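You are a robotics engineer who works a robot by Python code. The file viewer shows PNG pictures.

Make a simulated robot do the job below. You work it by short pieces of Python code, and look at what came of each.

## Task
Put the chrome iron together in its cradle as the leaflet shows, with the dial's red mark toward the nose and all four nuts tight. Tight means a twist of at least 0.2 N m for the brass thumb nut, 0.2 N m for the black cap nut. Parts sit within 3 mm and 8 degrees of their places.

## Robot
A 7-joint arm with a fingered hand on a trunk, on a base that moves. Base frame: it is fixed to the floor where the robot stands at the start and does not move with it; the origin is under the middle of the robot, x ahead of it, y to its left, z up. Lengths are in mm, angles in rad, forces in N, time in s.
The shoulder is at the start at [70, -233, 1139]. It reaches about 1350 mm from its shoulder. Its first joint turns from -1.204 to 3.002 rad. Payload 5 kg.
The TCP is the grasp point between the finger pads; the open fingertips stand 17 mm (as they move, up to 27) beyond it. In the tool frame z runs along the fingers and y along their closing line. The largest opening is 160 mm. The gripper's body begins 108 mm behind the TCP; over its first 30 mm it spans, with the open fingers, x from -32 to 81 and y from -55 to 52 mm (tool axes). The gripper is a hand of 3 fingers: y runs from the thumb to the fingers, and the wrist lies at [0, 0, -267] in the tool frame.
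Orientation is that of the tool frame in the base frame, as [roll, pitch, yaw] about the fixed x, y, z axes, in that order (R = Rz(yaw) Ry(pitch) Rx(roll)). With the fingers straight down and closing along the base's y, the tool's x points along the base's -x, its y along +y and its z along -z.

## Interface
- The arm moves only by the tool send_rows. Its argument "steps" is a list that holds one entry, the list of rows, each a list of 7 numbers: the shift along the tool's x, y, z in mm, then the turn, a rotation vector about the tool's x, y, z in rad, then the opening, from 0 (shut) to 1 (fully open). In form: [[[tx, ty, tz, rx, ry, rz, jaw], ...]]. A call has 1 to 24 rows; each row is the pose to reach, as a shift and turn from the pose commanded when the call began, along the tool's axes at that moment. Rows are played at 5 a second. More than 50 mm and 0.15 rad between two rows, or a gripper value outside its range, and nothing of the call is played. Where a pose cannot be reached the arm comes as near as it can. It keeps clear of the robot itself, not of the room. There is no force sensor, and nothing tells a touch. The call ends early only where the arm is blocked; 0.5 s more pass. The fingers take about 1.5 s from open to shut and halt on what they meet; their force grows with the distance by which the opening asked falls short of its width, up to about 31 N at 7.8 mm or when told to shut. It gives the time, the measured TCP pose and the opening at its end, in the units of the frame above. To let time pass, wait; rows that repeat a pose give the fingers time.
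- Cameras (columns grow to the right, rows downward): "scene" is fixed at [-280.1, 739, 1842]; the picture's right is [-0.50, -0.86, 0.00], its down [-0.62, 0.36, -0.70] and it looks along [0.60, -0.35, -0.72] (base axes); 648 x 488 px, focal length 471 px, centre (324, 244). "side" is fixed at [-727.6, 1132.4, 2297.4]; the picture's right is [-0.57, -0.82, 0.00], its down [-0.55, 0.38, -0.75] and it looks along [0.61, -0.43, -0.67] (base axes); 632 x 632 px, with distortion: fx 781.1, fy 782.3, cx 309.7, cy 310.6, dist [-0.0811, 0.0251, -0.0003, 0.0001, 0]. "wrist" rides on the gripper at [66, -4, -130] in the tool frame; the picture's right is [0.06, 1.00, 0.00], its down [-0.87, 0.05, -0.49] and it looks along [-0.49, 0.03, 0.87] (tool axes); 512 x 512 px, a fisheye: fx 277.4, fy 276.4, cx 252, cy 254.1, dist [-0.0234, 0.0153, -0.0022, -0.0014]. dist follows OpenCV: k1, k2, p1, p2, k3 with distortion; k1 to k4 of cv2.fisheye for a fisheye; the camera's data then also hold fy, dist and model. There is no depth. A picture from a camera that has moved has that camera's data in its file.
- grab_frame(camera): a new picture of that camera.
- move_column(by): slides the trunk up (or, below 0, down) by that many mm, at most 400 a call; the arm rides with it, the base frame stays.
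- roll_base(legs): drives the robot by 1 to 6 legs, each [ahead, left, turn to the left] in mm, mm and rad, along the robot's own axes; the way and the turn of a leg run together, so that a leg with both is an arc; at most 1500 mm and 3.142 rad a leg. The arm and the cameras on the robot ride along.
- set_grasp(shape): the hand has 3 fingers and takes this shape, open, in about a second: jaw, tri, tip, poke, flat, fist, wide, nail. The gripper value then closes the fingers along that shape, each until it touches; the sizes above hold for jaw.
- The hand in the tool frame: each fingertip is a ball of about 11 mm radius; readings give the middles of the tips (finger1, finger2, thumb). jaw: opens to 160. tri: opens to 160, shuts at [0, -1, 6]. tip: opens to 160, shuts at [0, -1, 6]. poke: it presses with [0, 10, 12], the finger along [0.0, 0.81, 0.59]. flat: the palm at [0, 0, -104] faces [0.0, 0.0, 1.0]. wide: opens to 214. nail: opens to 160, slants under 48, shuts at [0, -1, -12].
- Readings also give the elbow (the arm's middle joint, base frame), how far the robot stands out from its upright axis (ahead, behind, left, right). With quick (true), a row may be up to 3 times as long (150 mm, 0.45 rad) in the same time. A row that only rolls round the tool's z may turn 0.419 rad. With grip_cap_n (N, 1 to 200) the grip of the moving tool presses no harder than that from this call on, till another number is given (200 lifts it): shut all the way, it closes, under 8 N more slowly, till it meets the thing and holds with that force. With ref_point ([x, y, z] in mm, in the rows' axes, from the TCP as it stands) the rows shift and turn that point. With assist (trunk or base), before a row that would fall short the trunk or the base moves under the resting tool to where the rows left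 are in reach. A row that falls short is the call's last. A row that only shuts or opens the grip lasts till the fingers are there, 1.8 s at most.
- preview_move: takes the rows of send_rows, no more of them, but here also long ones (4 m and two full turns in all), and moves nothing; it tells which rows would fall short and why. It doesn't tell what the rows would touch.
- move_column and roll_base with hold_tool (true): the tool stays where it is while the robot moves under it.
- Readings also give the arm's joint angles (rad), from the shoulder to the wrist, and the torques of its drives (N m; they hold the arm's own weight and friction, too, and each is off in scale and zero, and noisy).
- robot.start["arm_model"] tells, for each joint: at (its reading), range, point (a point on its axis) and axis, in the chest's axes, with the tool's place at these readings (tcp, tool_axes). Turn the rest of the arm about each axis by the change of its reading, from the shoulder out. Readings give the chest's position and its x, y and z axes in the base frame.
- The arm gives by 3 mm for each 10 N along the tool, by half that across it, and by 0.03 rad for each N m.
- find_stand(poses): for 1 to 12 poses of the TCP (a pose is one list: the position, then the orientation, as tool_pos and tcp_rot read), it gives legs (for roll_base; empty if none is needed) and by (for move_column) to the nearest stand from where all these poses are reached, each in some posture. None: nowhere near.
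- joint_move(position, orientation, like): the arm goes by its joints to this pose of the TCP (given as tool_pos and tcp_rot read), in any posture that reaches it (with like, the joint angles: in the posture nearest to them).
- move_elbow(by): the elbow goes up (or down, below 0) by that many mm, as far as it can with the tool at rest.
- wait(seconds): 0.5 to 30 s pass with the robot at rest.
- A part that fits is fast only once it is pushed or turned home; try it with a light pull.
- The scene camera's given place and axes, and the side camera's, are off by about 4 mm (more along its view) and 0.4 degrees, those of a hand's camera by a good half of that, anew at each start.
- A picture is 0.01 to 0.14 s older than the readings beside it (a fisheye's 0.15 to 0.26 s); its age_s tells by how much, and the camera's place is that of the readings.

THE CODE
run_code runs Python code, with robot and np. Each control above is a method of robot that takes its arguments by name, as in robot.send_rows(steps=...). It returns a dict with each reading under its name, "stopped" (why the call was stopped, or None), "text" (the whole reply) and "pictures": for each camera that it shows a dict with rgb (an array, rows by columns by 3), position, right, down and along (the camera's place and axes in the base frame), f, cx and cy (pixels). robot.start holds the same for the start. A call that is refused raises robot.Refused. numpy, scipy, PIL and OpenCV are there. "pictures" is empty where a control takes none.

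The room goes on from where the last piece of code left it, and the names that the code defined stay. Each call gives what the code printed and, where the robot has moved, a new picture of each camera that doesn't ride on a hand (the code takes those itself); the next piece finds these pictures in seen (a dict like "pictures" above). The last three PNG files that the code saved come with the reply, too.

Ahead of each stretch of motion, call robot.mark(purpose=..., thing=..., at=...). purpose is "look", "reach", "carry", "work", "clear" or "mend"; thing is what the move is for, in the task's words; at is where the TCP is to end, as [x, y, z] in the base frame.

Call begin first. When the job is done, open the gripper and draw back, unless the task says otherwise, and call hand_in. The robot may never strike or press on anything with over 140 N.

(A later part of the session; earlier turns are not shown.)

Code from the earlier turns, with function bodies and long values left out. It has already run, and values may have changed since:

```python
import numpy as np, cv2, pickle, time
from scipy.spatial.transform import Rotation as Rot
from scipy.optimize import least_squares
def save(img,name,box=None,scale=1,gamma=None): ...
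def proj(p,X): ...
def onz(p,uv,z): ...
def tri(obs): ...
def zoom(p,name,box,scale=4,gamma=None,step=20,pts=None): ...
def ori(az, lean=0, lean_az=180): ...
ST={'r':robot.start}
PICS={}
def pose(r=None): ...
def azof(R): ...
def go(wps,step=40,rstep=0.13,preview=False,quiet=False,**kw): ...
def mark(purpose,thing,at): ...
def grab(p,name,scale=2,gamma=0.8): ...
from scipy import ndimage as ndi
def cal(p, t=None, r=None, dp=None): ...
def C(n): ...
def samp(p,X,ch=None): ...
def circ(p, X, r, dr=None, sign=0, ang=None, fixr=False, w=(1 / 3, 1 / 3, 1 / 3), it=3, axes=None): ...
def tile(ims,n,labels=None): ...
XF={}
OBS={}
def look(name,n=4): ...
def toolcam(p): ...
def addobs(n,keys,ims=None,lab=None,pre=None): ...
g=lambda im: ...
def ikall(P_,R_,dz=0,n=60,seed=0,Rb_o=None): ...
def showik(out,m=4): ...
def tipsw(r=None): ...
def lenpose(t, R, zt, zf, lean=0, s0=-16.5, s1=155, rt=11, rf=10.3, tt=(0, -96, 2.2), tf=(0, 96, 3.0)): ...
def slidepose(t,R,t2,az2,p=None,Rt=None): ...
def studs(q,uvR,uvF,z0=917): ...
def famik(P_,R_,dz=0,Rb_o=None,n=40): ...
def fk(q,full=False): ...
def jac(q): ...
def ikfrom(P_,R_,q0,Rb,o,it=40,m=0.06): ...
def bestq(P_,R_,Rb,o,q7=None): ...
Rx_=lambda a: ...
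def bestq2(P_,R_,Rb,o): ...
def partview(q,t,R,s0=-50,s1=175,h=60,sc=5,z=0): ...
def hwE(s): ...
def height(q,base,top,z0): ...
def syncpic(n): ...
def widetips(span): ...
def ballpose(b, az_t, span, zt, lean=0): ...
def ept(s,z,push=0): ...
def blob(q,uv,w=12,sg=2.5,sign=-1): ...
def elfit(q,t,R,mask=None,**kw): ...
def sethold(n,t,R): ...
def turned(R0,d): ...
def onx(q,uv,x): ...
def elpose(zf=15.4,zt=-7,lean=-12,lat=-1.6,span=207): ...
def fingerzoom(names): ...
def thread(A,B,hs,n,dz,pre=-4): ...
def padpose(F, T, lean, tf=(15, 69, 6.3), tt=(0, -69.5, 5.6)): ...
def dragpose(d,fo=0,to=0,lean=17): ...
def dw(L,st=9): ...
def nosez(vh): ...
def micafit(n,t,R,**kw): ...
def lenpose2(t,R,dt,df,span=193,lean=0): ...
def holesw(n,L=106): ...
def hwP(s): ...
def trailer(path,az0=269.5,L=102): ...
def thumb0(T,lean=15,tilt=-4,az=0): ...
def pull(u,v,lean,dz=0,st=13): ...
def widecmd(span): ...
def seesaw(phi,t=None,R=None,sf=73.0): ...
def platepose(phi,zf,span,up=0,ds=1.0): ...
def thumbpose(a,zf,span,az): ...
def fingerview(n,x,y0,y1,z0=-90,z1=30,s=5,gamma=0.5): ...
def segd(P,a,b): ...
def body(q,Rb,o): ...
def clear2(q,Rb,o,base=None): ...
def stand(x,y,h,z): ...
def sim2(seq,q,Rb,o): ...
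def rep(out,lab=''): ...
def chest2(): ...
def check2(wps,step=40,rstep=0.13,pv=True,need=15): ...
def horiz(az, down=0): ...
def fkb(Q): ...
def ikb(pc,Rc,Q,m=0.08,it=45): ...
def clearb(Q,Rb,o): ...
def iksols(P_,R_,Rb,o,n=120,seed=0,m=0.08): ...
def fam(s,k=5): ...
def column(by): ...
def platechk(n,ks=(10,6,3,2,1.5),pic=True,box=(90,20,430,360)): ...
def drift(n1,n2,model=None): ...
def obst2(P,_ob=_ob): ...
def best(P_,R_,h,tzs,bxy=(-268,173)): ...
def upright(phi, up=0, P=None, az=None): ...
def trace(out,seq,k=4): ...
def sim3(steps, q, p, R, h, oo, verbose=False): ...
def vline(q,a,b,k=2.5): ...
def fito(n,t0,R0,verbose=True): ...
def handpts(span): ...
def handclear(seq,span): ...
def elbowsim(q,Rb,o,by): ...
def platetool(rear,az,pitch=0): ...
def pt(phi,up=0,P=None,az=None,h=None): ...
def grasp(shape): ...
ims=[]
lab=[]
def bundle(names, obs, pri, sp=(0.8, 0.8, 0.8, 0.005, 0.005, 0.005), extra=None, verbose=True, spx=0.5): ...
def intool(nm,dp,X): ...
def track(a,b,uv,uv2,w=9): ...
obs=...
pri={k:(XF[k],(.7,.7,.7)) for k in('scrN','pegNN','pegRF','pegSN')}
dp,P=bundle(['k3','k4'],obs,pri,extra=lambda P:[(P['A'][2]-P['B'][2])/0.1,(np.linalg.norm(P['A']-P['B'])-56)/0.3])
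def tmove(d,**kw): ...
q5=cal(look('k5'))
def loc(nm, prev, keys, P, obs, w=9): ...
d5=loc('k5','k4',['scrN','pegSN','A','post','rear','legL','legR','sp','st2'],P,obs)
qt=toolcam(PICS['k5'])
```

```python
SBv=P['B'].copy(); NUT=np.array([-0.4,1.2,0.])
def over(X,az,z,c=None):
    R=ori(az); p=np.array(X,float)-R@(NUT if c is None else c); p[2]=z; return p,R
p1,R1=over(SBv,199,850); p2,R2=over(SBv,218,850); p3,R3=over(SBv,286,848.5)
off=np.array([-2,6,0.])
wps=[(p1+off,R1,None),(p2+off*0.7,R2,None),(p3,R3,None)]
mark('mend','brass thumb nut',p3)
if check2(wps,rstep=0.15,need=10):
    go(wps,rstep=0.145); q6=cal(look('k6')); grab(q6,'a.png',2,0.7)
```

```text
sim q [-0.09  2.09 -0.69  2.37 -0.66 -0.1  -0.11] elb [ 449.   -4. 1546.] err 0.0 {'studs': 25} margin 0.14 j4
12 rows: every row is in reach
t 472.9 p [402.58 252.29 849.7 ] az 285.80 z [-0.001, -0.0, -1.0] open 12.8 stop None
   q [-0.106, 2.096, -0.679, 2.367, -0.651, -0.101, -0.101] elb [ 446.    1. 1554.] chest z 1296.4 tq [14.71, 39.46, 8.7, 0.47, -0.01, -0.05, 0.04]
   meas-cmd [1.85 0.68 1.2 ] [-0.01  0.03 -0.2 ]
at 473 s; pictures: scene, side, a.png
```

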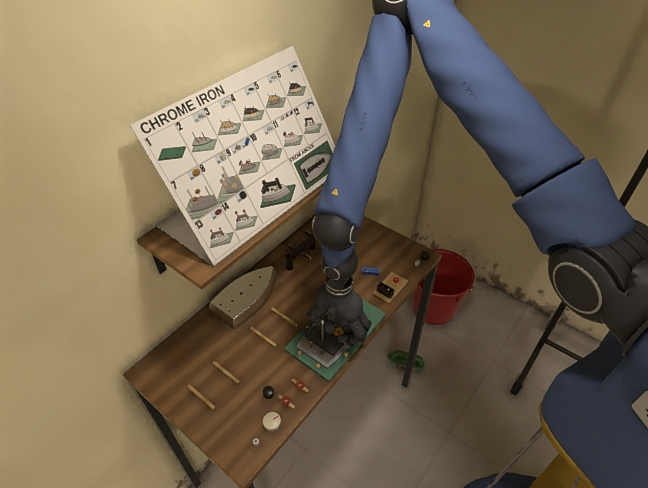

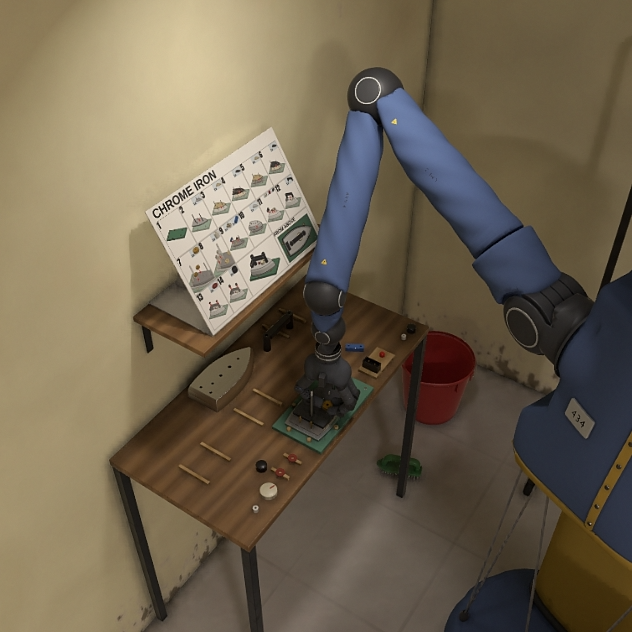

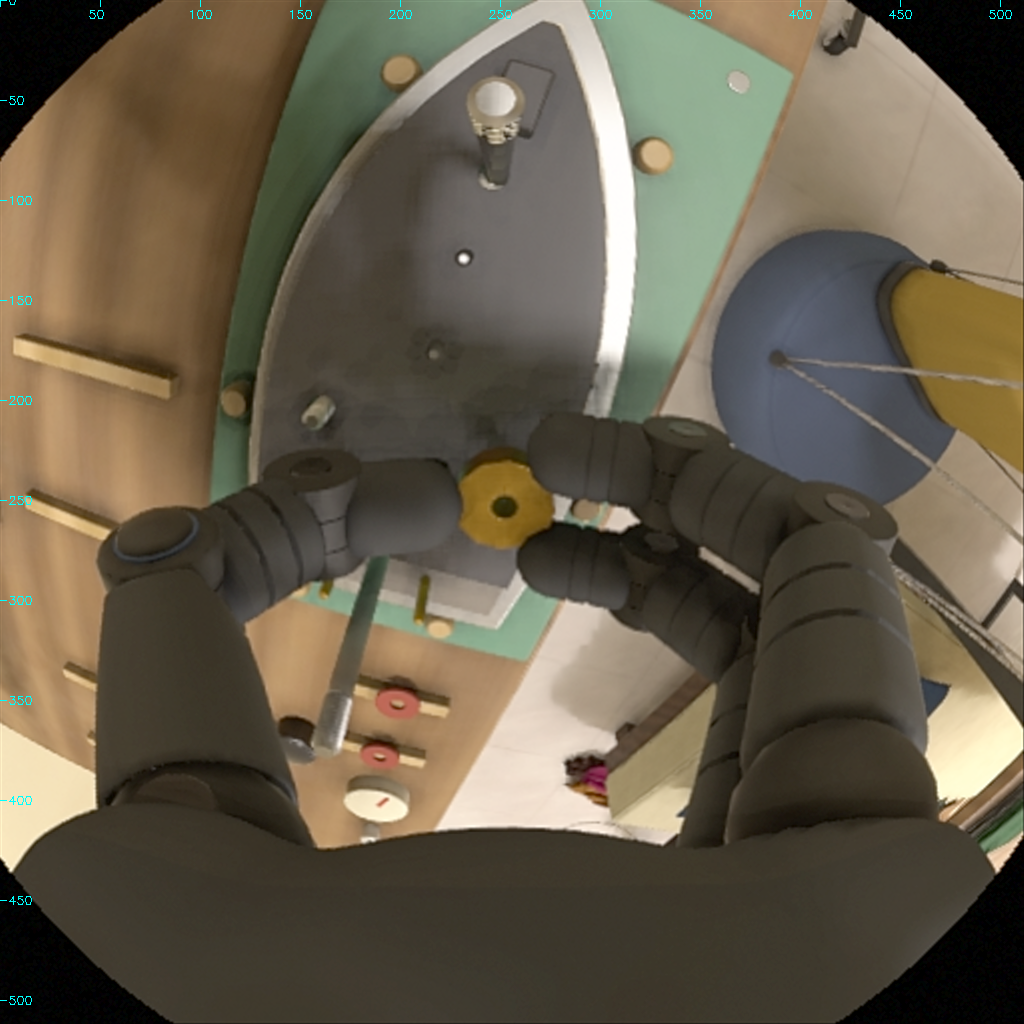

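```python
q6=C('k6')
ims=[zoom(q6,None,(cx-16,cy-16,cx+16,cy+16),12,0.7,10) for cx,cy in[(159,207),(217,177),(232,129),(248,50),(164,372),(210,306),(163,292),(219,313),(246,88)]]
save(tile(ims,3),'a.png')
ims=[];lab=[]; addobs('k6',['scrN','pegNN','pegNF','pegSF','pegRN'],ims,lab); save(tile(ims,5,lab),'b.png',scale=2)
for k in['scrN','pegNN','pegNF','pegSF','pegRN']: print(k,OBS[k,'k6'],proj(q6,XF[k]))
print(proj(q6,[P['A'],P['rear'],P['post'],[428.4,175.6,919.9]]))
```

```text
scrN [369.2   40.88] [[370.22  41.52]]
pegNN [327.79  77.08] [[328.85  77.94]]
pegNF [201.21  35.93] [[202.09  37.39]]
pegSF [118.94 203.65] [[119.64 201.73]]
pegRN [219.41 314.68] [[220.77 314.  ]]
[[157.13 210.85]
 [162.88 375.36]
 [162.38 297.25]
 [248.59  51.13]]
at 473 s; pictures: a.png, b.png
```

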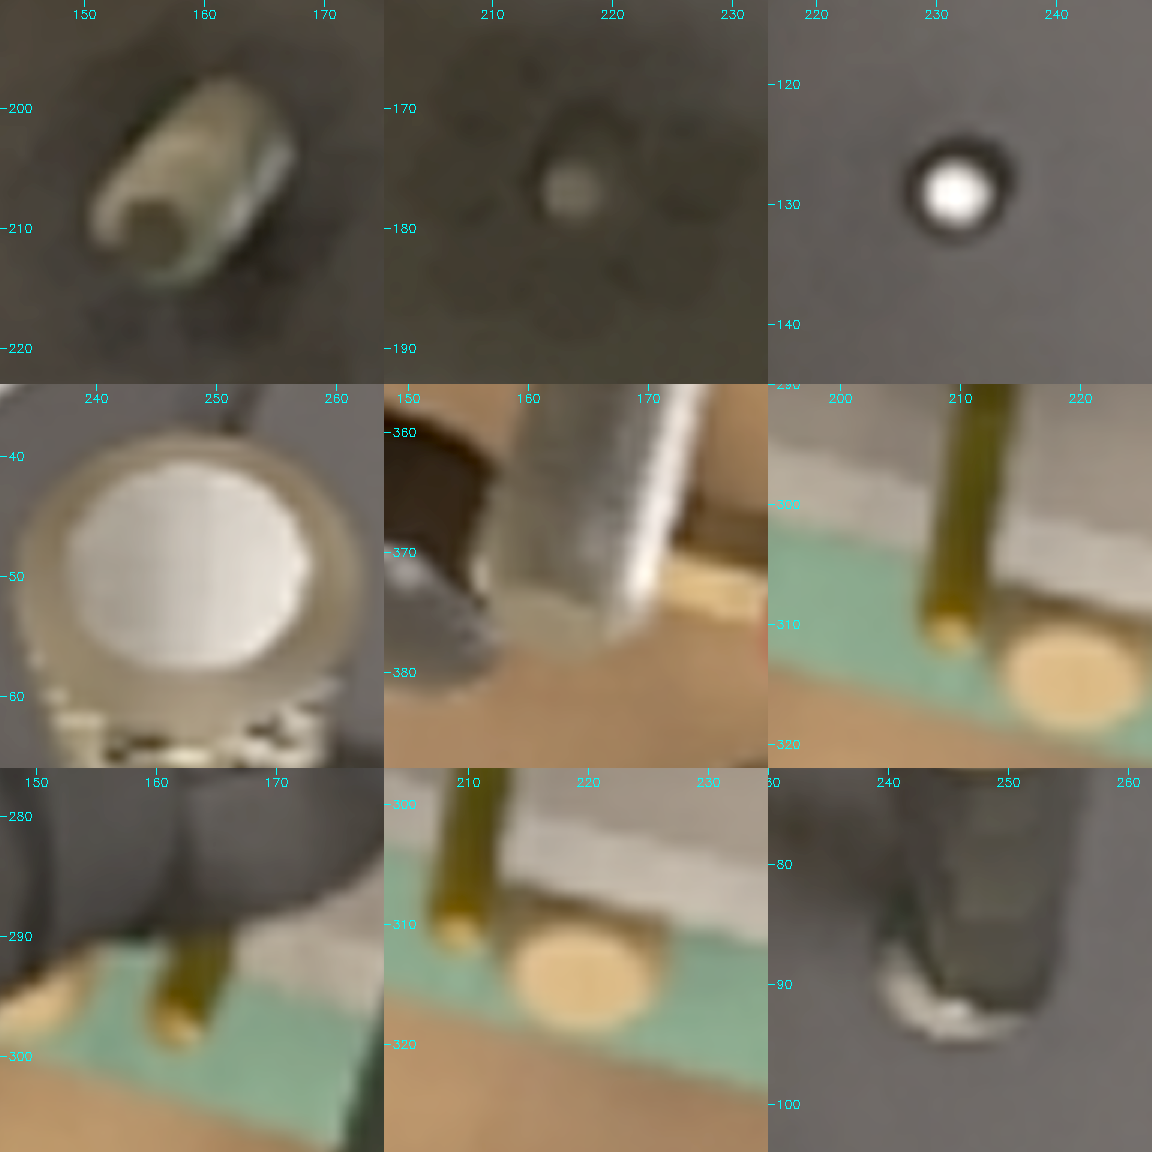

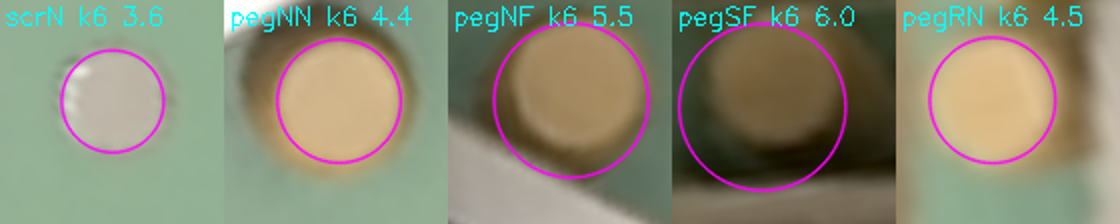

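```python
obs={k:v for k,v in obs.items() if k[1] in('k3','k4') and k[0]!='st1'}; pri.pop('st1')
obs.update({('A','k6'):(155.8,210.4),('pin1','k6'):(216.7,176.8),('pin1','k3'):(200.7,302.2),('pin2','k6'):(231.6,129.0),('front','k6'):(247.6,49.3),('rear','k6'):(162.4,376.3),('post','k6'):(162.2,297.6),('postN','k6'):(209.3,310.9)})
for k in['scrN','pegNN','pegRN']: obs[k,'k6']=OBS[k,'k6']
pri.update(pegRN=(XF['pegRN'],(.7,.7,.7)),pin1=([427.9,224.3,839],(1.5,1.5,2)),pin2=([428.2,197.8,839],(1.5,1.5,2)),front=([428.4,175.6,919.9],(.7,.7,1)),postN=([411,309.6,844],(2,2,3)))
def ex(P):
    d=P['front']-P['rear']; L=np.linalg.norm(d); d/=L; n=np.cross([0,0,1],d); s=lambda k:(P[k]-P['rear'])@d; t=lambda k:(P[k]-P['rear'])@n
    return [(P['A'][2]-P['B'][2])/0.1,(s('A')-s('B'))/0.15,(t('A')+t('B'))/0.3,(t('A')-t('B')-56)/0.4,d[2]*L/0.2,(P['post'][2]-P['postN'][2])/.2,(P['pin1'][2]-P['pin2'][2])/.1]
dp,P=bundle(['k3','k4','k6'],obs,pri,extra=ex)
print({k:P[k].round(1).tolist() for k in('A','B','post','postN','rear','front','pin1','pin2')}); print('B in tool k6',intool('k6',dp,P['B']))
qt=toolcam(PICS['k6']); print(circ(qt,[-0.5,1.2,-9.4],3.3,dr=1.5,sign=1), ST['r']['fingertips'])
```

```text
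k3 dp [-0.01 -0.61 -0.03] [ 0.09  0.09 -0.06]
k4 dp [-1.81  0.05 -1.27] [ 0.1  -0.    0.06]
k6 dp [-0.45  0.02 -0.29] [-0.13  0.21 -0.02]
{'scrN/k3': [0.1, 0.1], 'scrN/k4': [0.1, -0.0], 'pegNN/k3': [0.2, -0.1], 'pegRF/k3': [-0.1, 0.2], 'pegRF/k4': [0.3, -0.5], 'pegSN/k4': [-0.1, 0.0], 'A/k3': [0.2, 0.3], 'A/k4': [-0.2, -0.1], 'B/k3': [-0.2, -0.1], 'post/k3': [-0.2, -0.2], 'post/k4': [0.1, 0.0], 'rear/k4': [0.0, 0.1], 'legL/k3': [-0.1, -0.1], 'legL/k4': [0.1, 0.1], 'legR/k3': [-0.1, -0.1], 'legR/k4': [0.1, 0.1], 'sp/k3': [0.1, 0.0], 'sp/k4': [-0.1, -0.0], 'st2/k3': [0.2, 0.2], 'st2/k4': [-0.2, -0.2], 'A/k6': [0.2, 0.2], 'pin1/k6': [-0.0, 0.2], 'pin1/k3': [-0.3, -0.2], 'pin2/k6': [0.1, -0.1], 'front/k6': [0.0, 0.0], 'rear/k6': [-0.1, -0.2], 'post/k6': [-0.1, 0.0], 'postN/k6': [-0.0, 0.0], 'scrN/k6': [0.1, -0.1], 'pegNN/k6': [-0.0, -0.0], 'pegRN/k6': [0.2, -0.1]}
{'A': [455.6, 252.1, 843.2], 'B': [399.5, 251.4, 843.2], 'post': [442.0, 309.4, 844.7], 'postN': [410.1, 309.3, 844.7], 'rear': [427.1, 281.8, 920.0], 'front': [428.5, 175.5, 920.0], 'pin1': [428.9, 225.7, 839.3], 'pin2': [429.2, 199.4, 839.3]}
B in tool k6 [0.21 2.56 6.36]
(array([-0.37,  1.31, -9.4 ]), np.float64(3.2318428727353705), 0.04013563905663631) [[15.0, 15.7, -12.2], [-15.9, 15.3, -12.5], [-0.2, -20.7, -12.9]]
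at 473 s; pictures: none, as the robot has not moved
```

```python
P_iron=dict(P); mark('carry','brass thumb nut',[400.7,251.6,834])
go([tmove([0.5,1.25,3.0]),tmove([0.5,1.25,6.5]),tmove([0.5,1.25,9.5])]); q7=cal(look('k7'))
K6=['A','pin2','pin1','postN','scrN','pegNN','pegRN']
d7=loc('k7','k6',K6,P,obs); print('B in tool',intool('k7',d7,P['B']))
qt=toolcam(PICS['k7']); print(circ(qt,[-0.5,1.2,-9.4],3.3,dr=1.5,sign=1), ST['r']['fingertips'])
zoom(q7,'a.png',(215,215,295,295),12,0.6,10)
```

```text
t 474.3 p [401.74 250.69 839.1 ] az 285.57 z [-0.001, 0.002, -1.0] open 12.8 stop None
   q [-0.115, 2.077, -0.681, 2.361, -0.651, -0.119, -0.103] elb [ 447.   -1. 1546.] chest z 1296.4 tq [13.97, 39.92, 9.35, -0.11, -0.11, -0.13, 0.26]
   meas-cmd [ 2.08 -0.1   0.1 ] [ 0.1   0.06 -0.43]
k7 dp [-0.89  0.48  1.15] [-0.17 -0.14  0.  ]
{'A/k7': [-0.1, -0.1], 'pin2/k7': [-0.2, -0.1], 'pin1/k7': [0.6, 0.2], 'postN/k7': [-0.1, 0.2], 'scrN/k7': [-0.3, -0.7], 'pegNN/k7': [0.4, 0.6], 'pegRN/k7': [-0.2, -0.3]}
B in tool [-0.54  1.19 -2.81]
(array([-0.4 ,  1.26, -9.4 ]), np.float64(3.243434259603662), 0.05026595833689251) [[15.0, 15.7, -12.2], [-15.9, 15.3, -12.5], [-0.2, -20.7, -12.9]]
at 475 s; pictures: scene, side, a.png
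```

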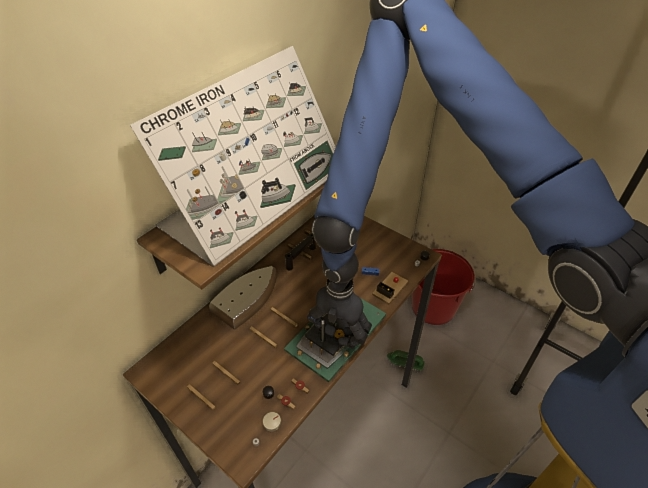

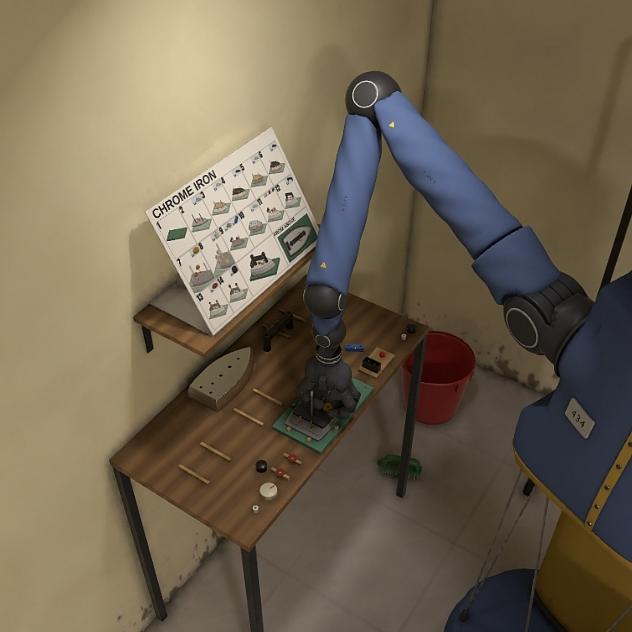

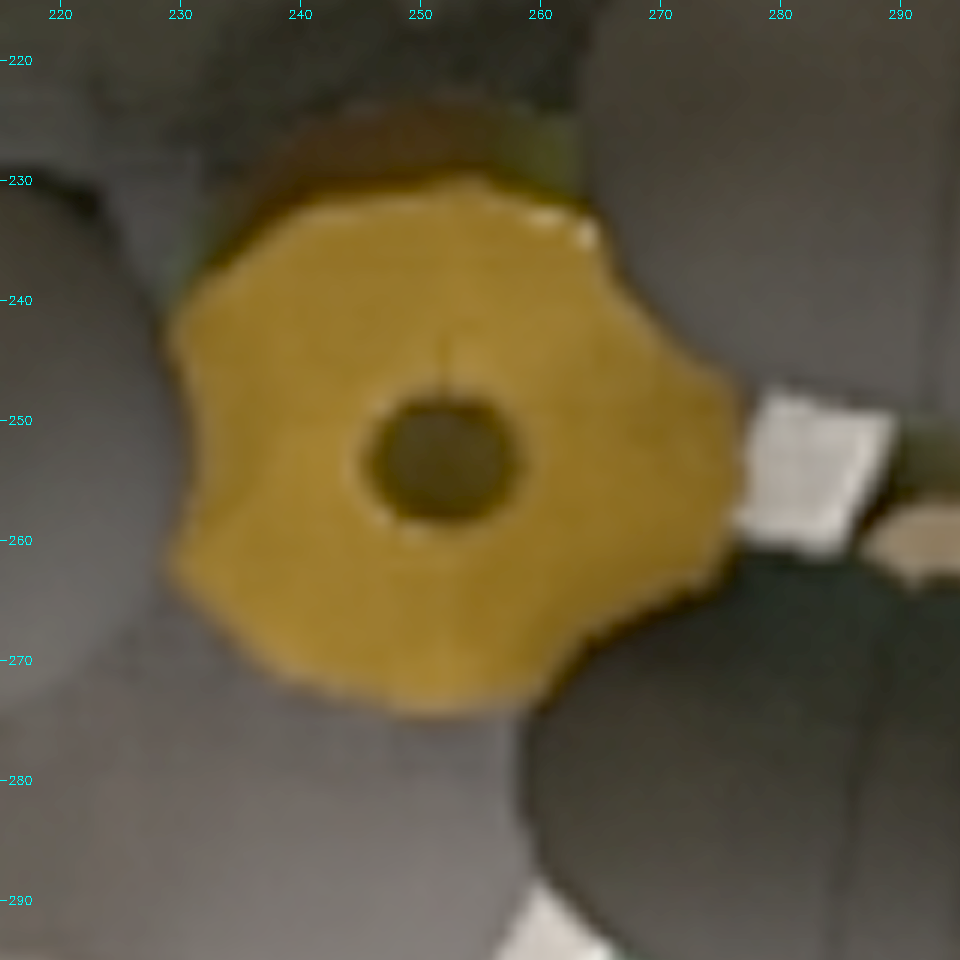

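```python
def nutlook(n,prev,keys=None,zoomit=True):
    q=cal(look(n)); d=loc(n,prev,keys or K6,P,obs); B=intool(n,d,P['B']); qt=toolcam(PICS[n])
    print('B in tool',B,'hole',circ(qt,[-0.5,1.2,-9.4],3.3,dr=1.5,sign=1), ST['r']['fingertips'],ST['r']['joint torques'])
    if zoomit: zoom(q,'a.png',(215,215,295,295),12,0.6,10)
go([tmove([0,0,2]),tmove([0,0,4])]); nutlook('k8','k7')
```

```text
t 475.7 p [400.55 251.47 835.4 ] az 286.09 z [-0.004, 0.002, -1.0] open 12.8 stop None
   q [-0.12, 2.07, -0.677, 2.36, -0.653, -0.124, -0.113] elb [ 454.   -0. 1538.] chest z 1296.4 tq [14.65, 40.83, 7.79, -0.13, -0.56, -0.07, 0.19]
   meas-cmd [0.88 0.69 0.4 ] [0.11 0.25 0.09]
k8 dp [-0.01 -0.18  1.37] [-0.25 -0.25 -0.01]
{'A/k8': [-0.1, 0.3], 'pin2/k8': [-0.2, -0.2], 'pin1/k8': [0.5, -0.0], 'postN/k8': [-0.3, 0.3], 'scrN/k8': [-0.6, -0.6], 'pegNN/k8': [1.0, 0.6], 'pegRN/k8': [-0.1, -0.5]}
B in tool [-0.54  0.89 -6.3 ] hole (array([-0.79,  1.15, -9.4 ]), np.float64(3.3564536769176683), 0.0440116863769901) [[15.0, 15.7, -12.2], [-15.9, 15.3, -12.5], [-0.2, -20.7, -12.9]] [13.16, 40.19, 7.79, -0.44, -0.84, 0.06, 0.16]
at 476 s; pictures: scene, side, a.png
```

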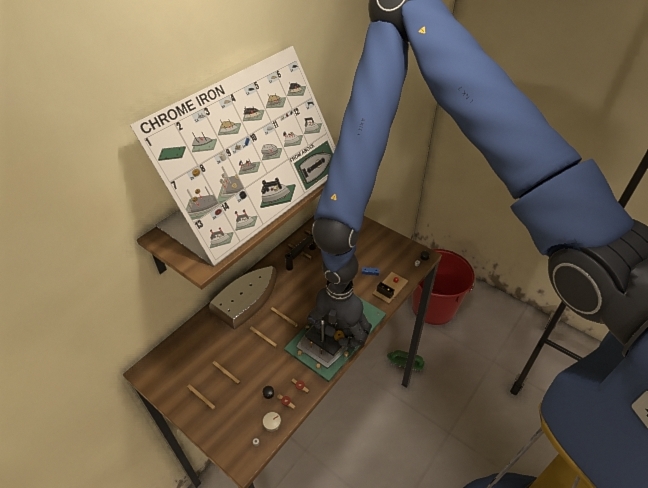

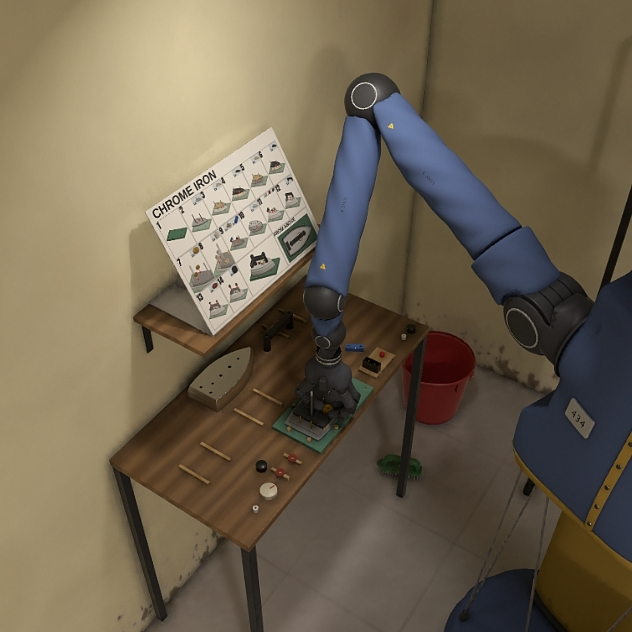

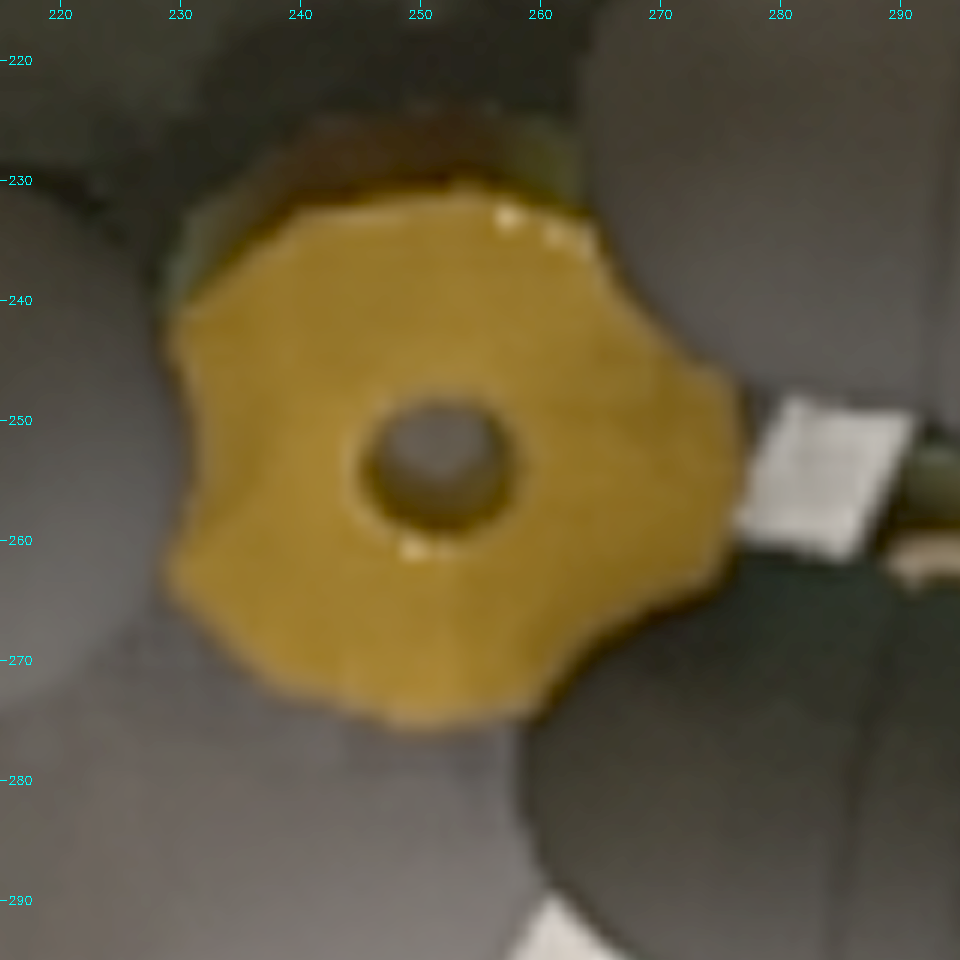

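```python
def arc(X,az0,az1,z0,z1,c,jaw=None,n=None,lean=0,dstep=15):
    # roll about the upright axis through X; c = that axis in the tool frame; lean>0 raises the thumb's side
    n=n or max(1,int(np.ceil(abs(az1-az0)/dstep))); w=[]
    for t in np.linspace(0,1,n+1)[1:]:
        az=az0+(az1-az0)*t; R=ori(az,lean,az-90); p=np.array([X[0],X[1],z0+(z1-z0)*t])-R@np.array(c,float); w.append((p,R,jaw))
    return w
cN=np.array([-0.5,1.1,0]); XB=ST['cp']+ST['cR']@cN; print(XB)
mark('work','brass thumb nut',XB)
w=arc(XB,286,216,XB[2],XB[2]-1.0,cN,dstep=8)
go(w,rstep=0.149); q9=cal(look('k9')); qt=toolcam(PICS['k9']); print(circ(qt,[-0.5,1.2,-9.4],3.3,dr=1.5,sign=1), ST['r']['fingertips'],ST['r']['joint torques'])
zoom(q9,'a.png',(215,215,295,295),12,0.6,10); grab(q9,'b.png',2,0.7)
```

```text
[398.47 250.96 835.  ]
t 478.7 p [400.39 250.78 836.5 ] az 215.79 z [-0.002, -0.001, -1.0] open 11.8 stop None
   q [-0.066, 2.035, -0.695, 2.36, -0.705, -0.133, 1.11] elb [ 455.  -16. 1524.] chest z 1298.5 tq [12.8, 38.61, 8.97, 1.99, 0.62, 0.83, 0.17]
   meas-cmd [1.67 1.   2.5 ] [-0.04  0.11 -0.21]
(array([-0.44,  0.96, -9.4 ]), np.float64(3.3075042734178335), 0.04401540412508975) [[14.9, 13.3, -11.1], [-14.4, 14.1, -12.1], [0.0, -19.6, -13.0]] [12.73, 38.06, 9.17, 2.0, 0.55, 0.65, 0.07]
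at 479 s; pictures: scene, side, a.png, b.png
```

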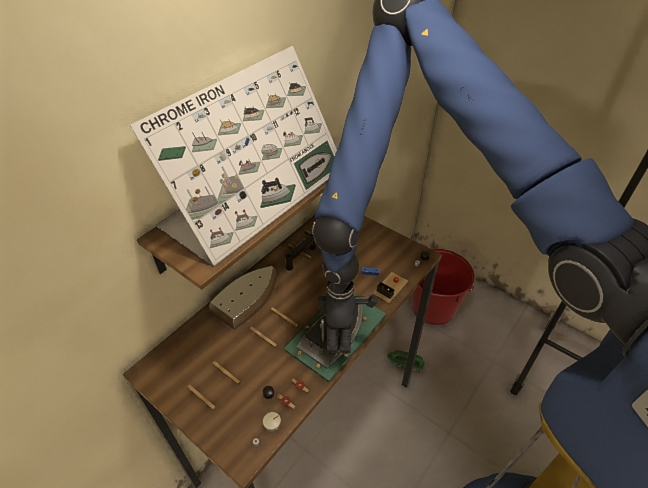

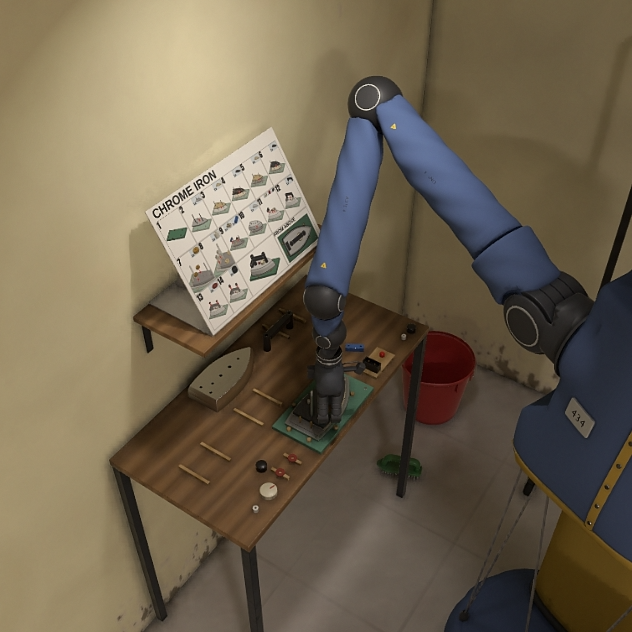

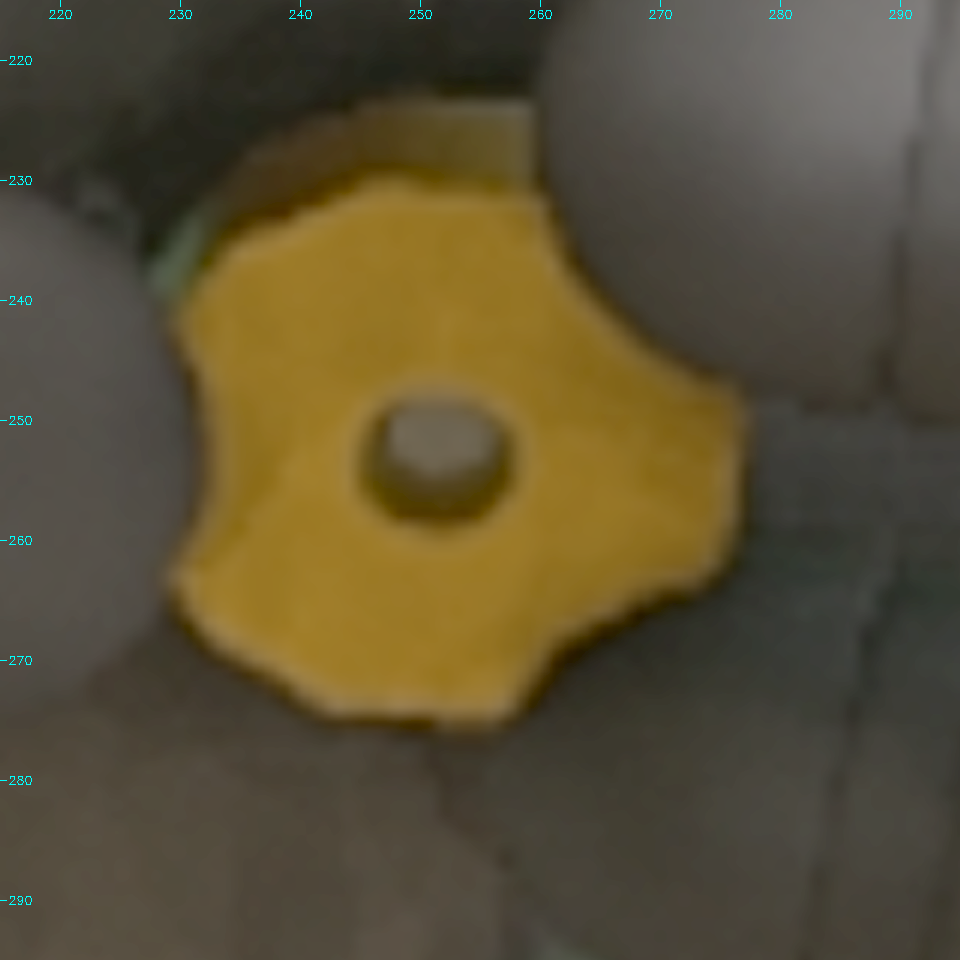

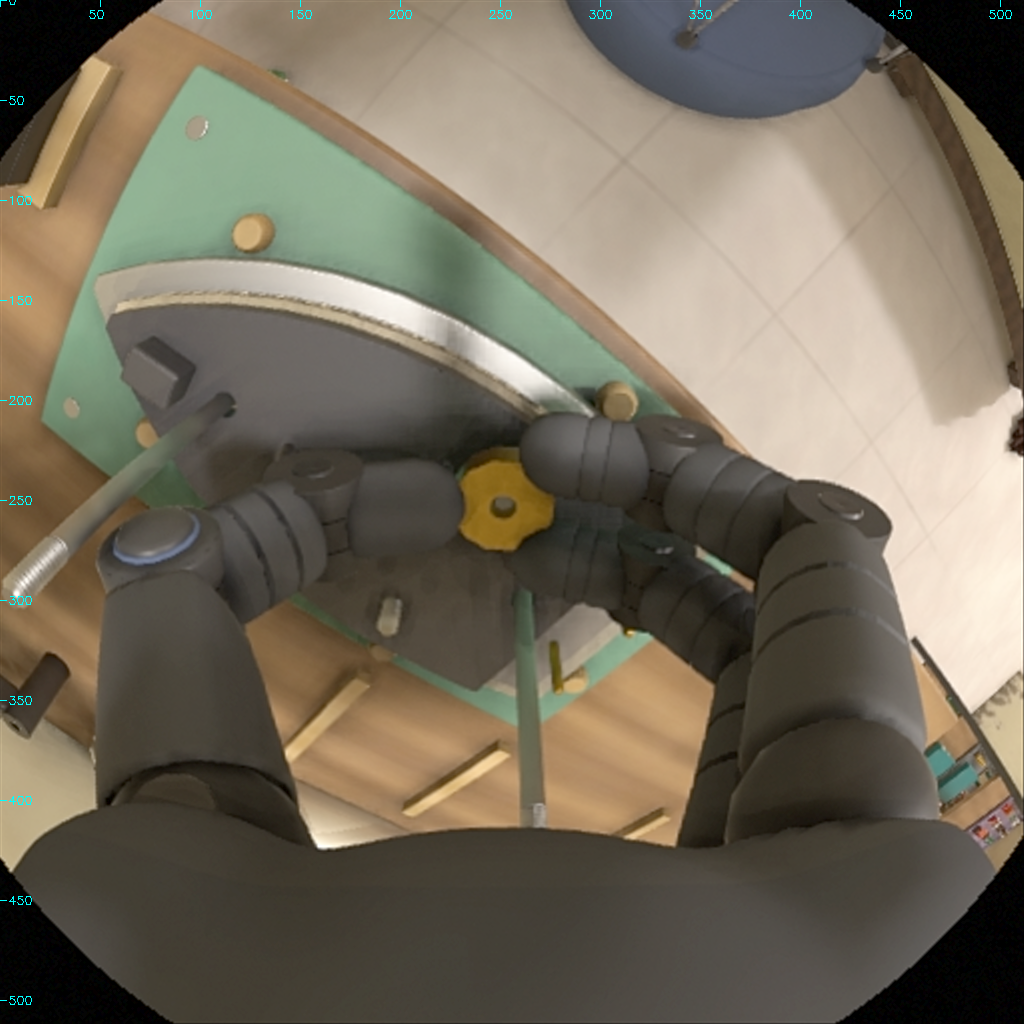

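```python
w=[(None,None,0.15)]+arc(XB,216,288,834,834,cN,jaw=0.15,dstep=18)
go(w,rstep=0.41); q10=cal(look('k10')); qt=toolcam(PICS['k10']); print(circ(qt,[-0.5,1.2,-9.4],3.3,dr=1.5,sign=1), ST['r']['fingertips'],ST['r']['joint torques'])
zoom(q10,'a.png',(215,215,295,295),12,0.6,10)
d=loc('k10','k8',K6,P,obs); print('B in tool',intool('k10',d,P['B']))
```

```text
t 481.7 p [401.13 251.03 836.2 ] az 287.92 z [-0.002, 0.0, -1.0] open 24.6 stop None
   q [-0.122, 2.066, -0.675, 2.36, -0.658, -0.127, -0.143] elb [ 453.   -2. 1537.] chest z 1296.4 tq [14.95, 39.77, 8.63, 0.2, -0.06, -0.05, 0.16]
   meas-cmd [1.45 0.2  2.2 ] [ 0.03  0.1  -0.08]
(array([-1.33,  0.8 , -9.4 ]), np.float64(3.395275412044827), 0.05962887694840724) [[14.8, 23.2, -12.4], [-15.6, 22.2, -11.7], [-0.2, -24.1, -13.1]] [14.77, 40.33, 9.04, 0.2, -0.01, -0.08, 0.21]
k10 dp [-0.77  0.29 -0.26] [ 0.05 -0.53 -0.02]
{'A/k10': [0.2, 0.6], 'pin2/k10': [-0.1, -0.4], 'pin1/k10': [0.2, -0.2], 'postN/k10': [0.1, 0.3], 'scrN/k10': [-0.3, -0.6], 'pegNN/k10': [0.2, 1.2], 'pegRN/k10': [-0.7, -0.4]}
B in tool [-0.49  0.64 -7.33]
at 482 s; pictures: scene, side, a.png
```

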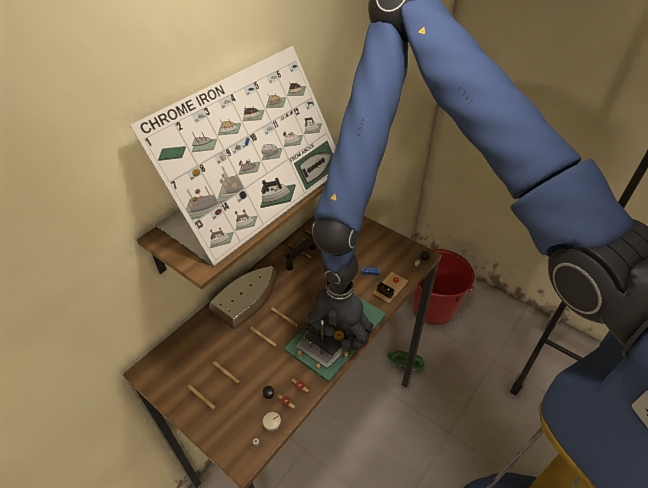

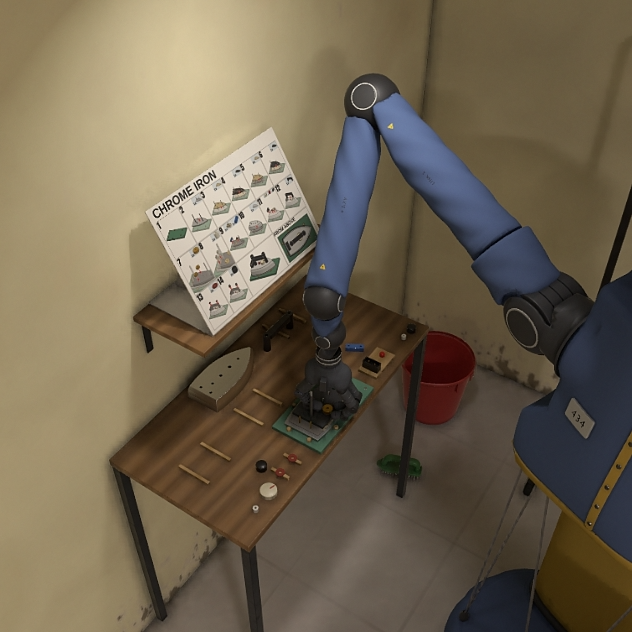

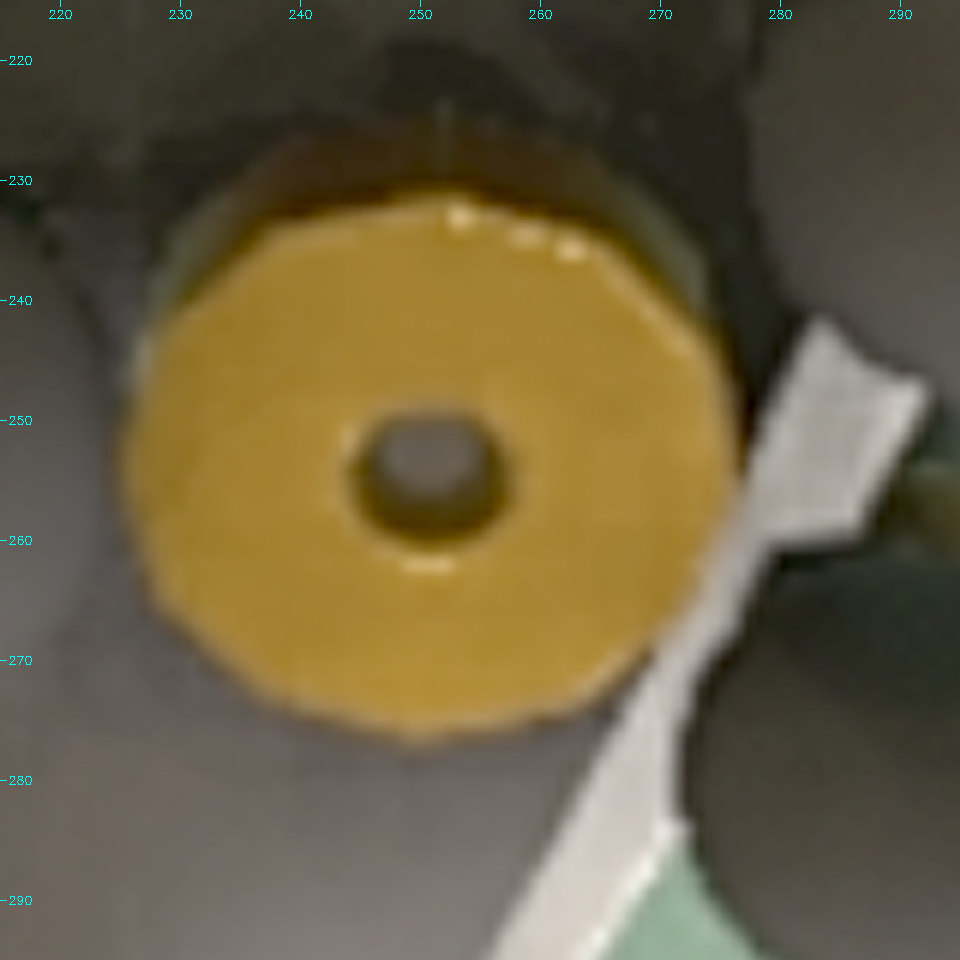

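```python
XB=ST['cp']+ST['cR']@np.array([-0.5,1.1,0])+ST['cR']@np.array([0,-0.3,0]); print(XB)
def strokes(X,n,a0,a1,z,dz=0.0,c=cN,op=0.15,lift=0.0,back=True,dstep=16,**kw):
    for i in range(n):
        w=[(None,None,0.0)]+arc(X,a0,a1,z,z-dz,c,jaw=0.0,dstep=dstep)
        go(w,rstep=0.41,quiet=True,**kw); r=ST['r']; print('  end az %.1f'%azof(pose()[1]),'z %.1f'%pose()[0][2],'open',r['opening'],'tq',r['joint torques'][3:],r['stopped'])
        z-=dz
        if r['stopped']: return z
        if back or i<n-1:
            w=[(None,None,op)]+arc(X,a1,(a0+a1)/2,z,z+lift,c,jaw=op,dstep=20)+arc(X,(a0+a1)/2,a0,z+lift,z,c,jaw=op,dstep=20)
            go(w,rstep=0.41,quiet=True)
    return z
def nutpic(n,prev):
    q=cal(look(n)); qt=toolcam(PICS[n]); print(circ(qt,[-0.5,1.2,-9.4],12.4,dr=2.5,sign=0), ST['r']['fingertips'],ST['r']['joint torques'])
    d=loc(n,prev,K6,P,obs); print('B in tool',intool(n,d,P['B']))
    save(tile([zoom(C(k),None,(215,215,295,295),8,0.6,10) for k in(prev,n)],2),'a.png')
zc=strokes(XB,2,288,214,834,0.3); nutpic('k11','k10')
```

```text
[398.76 251.06 834.  ]
  end az 213.8 z 834.9 open 11.3 tq [0.29, -0.3, 0.33, 0.17] None
  end az 214.1 z 835.2 open 9.3 tq [0.26, -0.36, 0.11, 0.2] None
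(array([-2.69,  0.01, -9.4 ]), np.float64(12.915156247588563), 0.1269592321208781) [[14.4, 22.2, -12.2], [-15.4, 24.1, -10.5], [0.4, -25.7, -12.7]] [15.16, 40.36, 8.94, -0.55, -0.01, 0.03, 0.19]
k11 dp [-0.28 -0.42  0.81] [-0.28 -0.52  0.67]
{'A/k11': [0.0, -0.2], 'pin2/k11': [0.0, 0.1], 'pin1/k11': [0.3, 0.5], 'postN/k11': [1.1, -0.0], 'scrN/k11': [0.7, 0.1], 'pegNN/k11': [-25.7, -22.1], 'pegRN/k11': [-2.3, 0.1]}
B in tool [-0.42  0.1  -9.66]
at 492 s; pictures: scene, side, a.png
```

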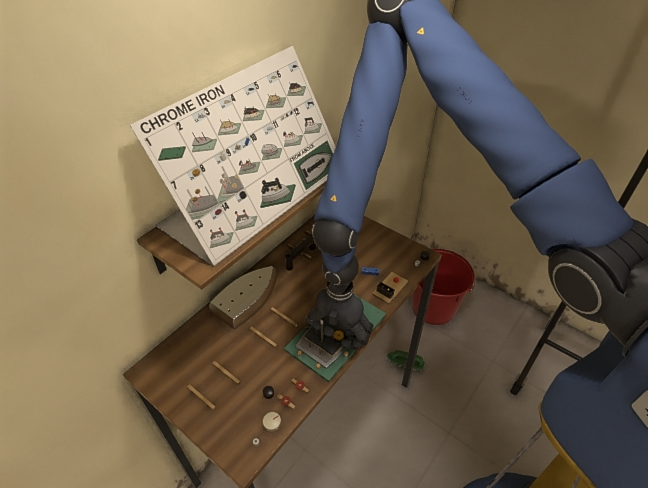

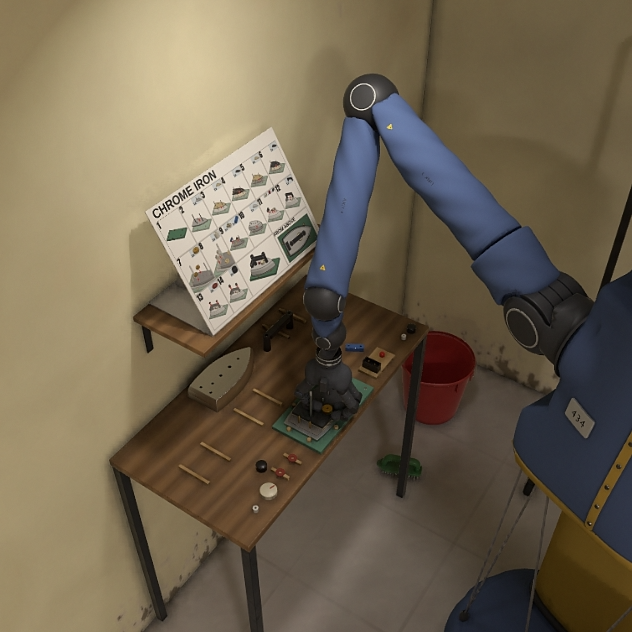

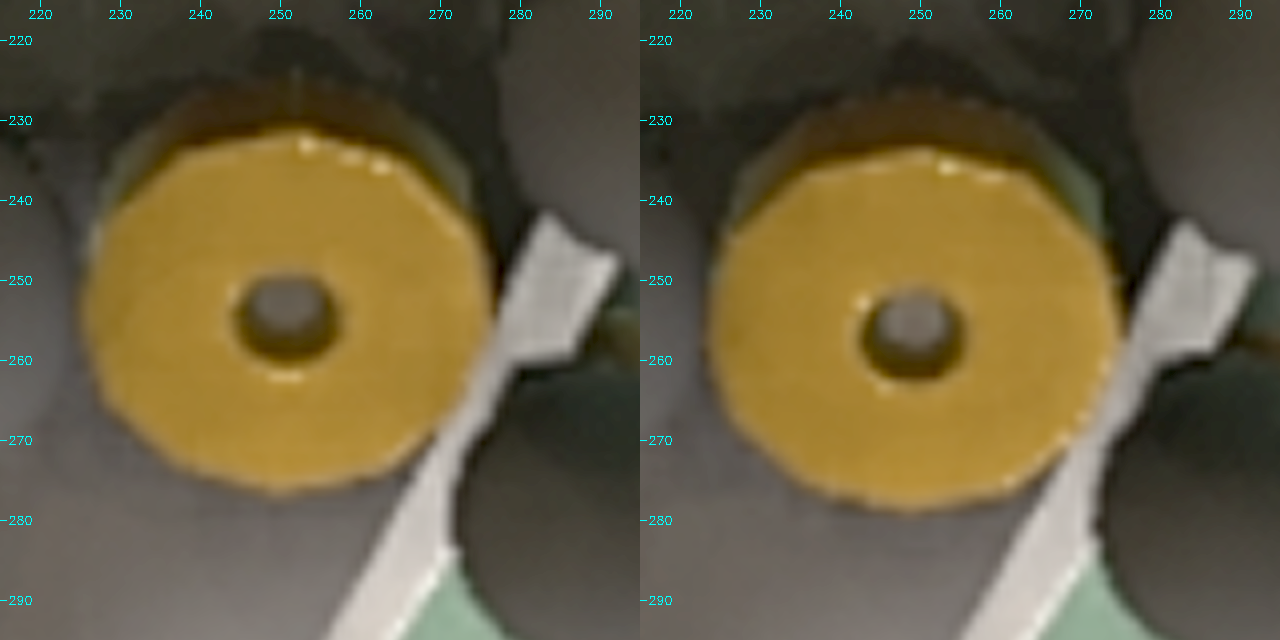

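```python
def nutfit(n,z=-9.4,c0=(-0.5,1.0),r0=12.6,rh=3.3,verbose=True,skip=()):
    qt=toolcam(PICS[n]); X,r,e=circ(qt,[c0[0],c0[1],z],rh,dr=2.0,sign=1)
    a=np.radians(np.arange(0,360,2.0)); rs=np.linspace(r0-2,r0+2,81); dirs=np.c_[np.cos(a),np.sin(a),0*a]
    v=samp(qt,X+rs[None,:,None]*dirs[:,None,:]); y=v[...,0]*0.6+v[...,1]*0.4-v[...,2]
    g=-ndi.gaussian_filter1d(y,5,axis=1,order=1); re=rs[g.argmax(1)]; gm=g.max(1); ok=(abs(re-np.median(re))<0.7)&(gm>0.3*np.median(gm))
    for lo,hi in skip: ok&=~((np.degrees(a)-lo)%360<(hi-lo))
    def f(x):
        t=(a-x[0]+np.pi/12)%(np.pi/6)-np.pi/12; t=np.pi/12-abs(t)
        return (x[1]/np.cos(t)+x[2]*np.cos(a)+x[3]*np.sin(a)-re)[ok]
    best=min((least_squares(f,[p0,r0-.2,0,0],loss='cauchy',f_scale=0.12) for p0 in np.radians([0,7.5,15,22.5])),key=lambda s:s.cost)
    ph=np.degrees(best.x[0])%30; w=(azof(PICS[n]['tR'])-ph)%30
    if verbose: print(n,'az %.1f'%azof(PICS[n]['tR']),'hole',X[:2],'r %.2f'%r,'apothem %.2f'%best.x[1],'vertex in tool %.1f world %.1f'%(ph,w),'res %.2f'%np.median(abs(best.fun)),ok.sum())
    return X,best.x,w
sk=[(30,78),(95,150),(240,300)]
for n in['k3','k6','k7','k8','k9']: nutfit(n,skip=sk)
for n in['k10','k11']: nutfit(n)
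ims=[]
for n in['k8','k9','k10','k11']:
    X=nutfit(n,verbose=False)[0]; uv=proj(toolcam(PICS[n]),X)[0]; ims.append(zoom(C(n),None,(uv[0]-12,uv[1]-12,uv[0]+12,uv[1]+12),20,0.6,5))
save(tile(ims,2),'a.png')
```

```text
k3 az 197.2 hole [-0.5   1.18] r 3.22 apothem 12.34 vertex in tool 2.5 world 14.8 res 0.05 99
k6 az 285.6 hole [-0.37  1.31] r 3.23 apothem 12.25 vertex in tool 1.5 world 14.0 res 0.06 99
k7 az 285.6 hole [-0.4   1.26] r 3.24 apothem 12.33 vertex in tool 1.0 world 14.6 res 0.05 99
k8 az 286.1 hole [-0.79  1.15] r 3.36 apothem 12.47 vertex in tool 1.3 world 14.8 res 0.06 99
k9 az 215.8 hole [-0.44  0.96] r 3.31 apothem 12.54 vertex in tool 15.5 world 20.3 res 0.07 91
k10 az 287.9 hole [-1.33  0.8 ] r 3.40 apothem 12.57 vertex in tool 28.9 world 18.9 res 0.05 180
k11 az 287.9 hole [-2.58 -0.04] r 3.42 apothem 12.75 vertex in tool 28.9 world 19.0 res 0.05 180
at 492 s; pictures: a.png
```

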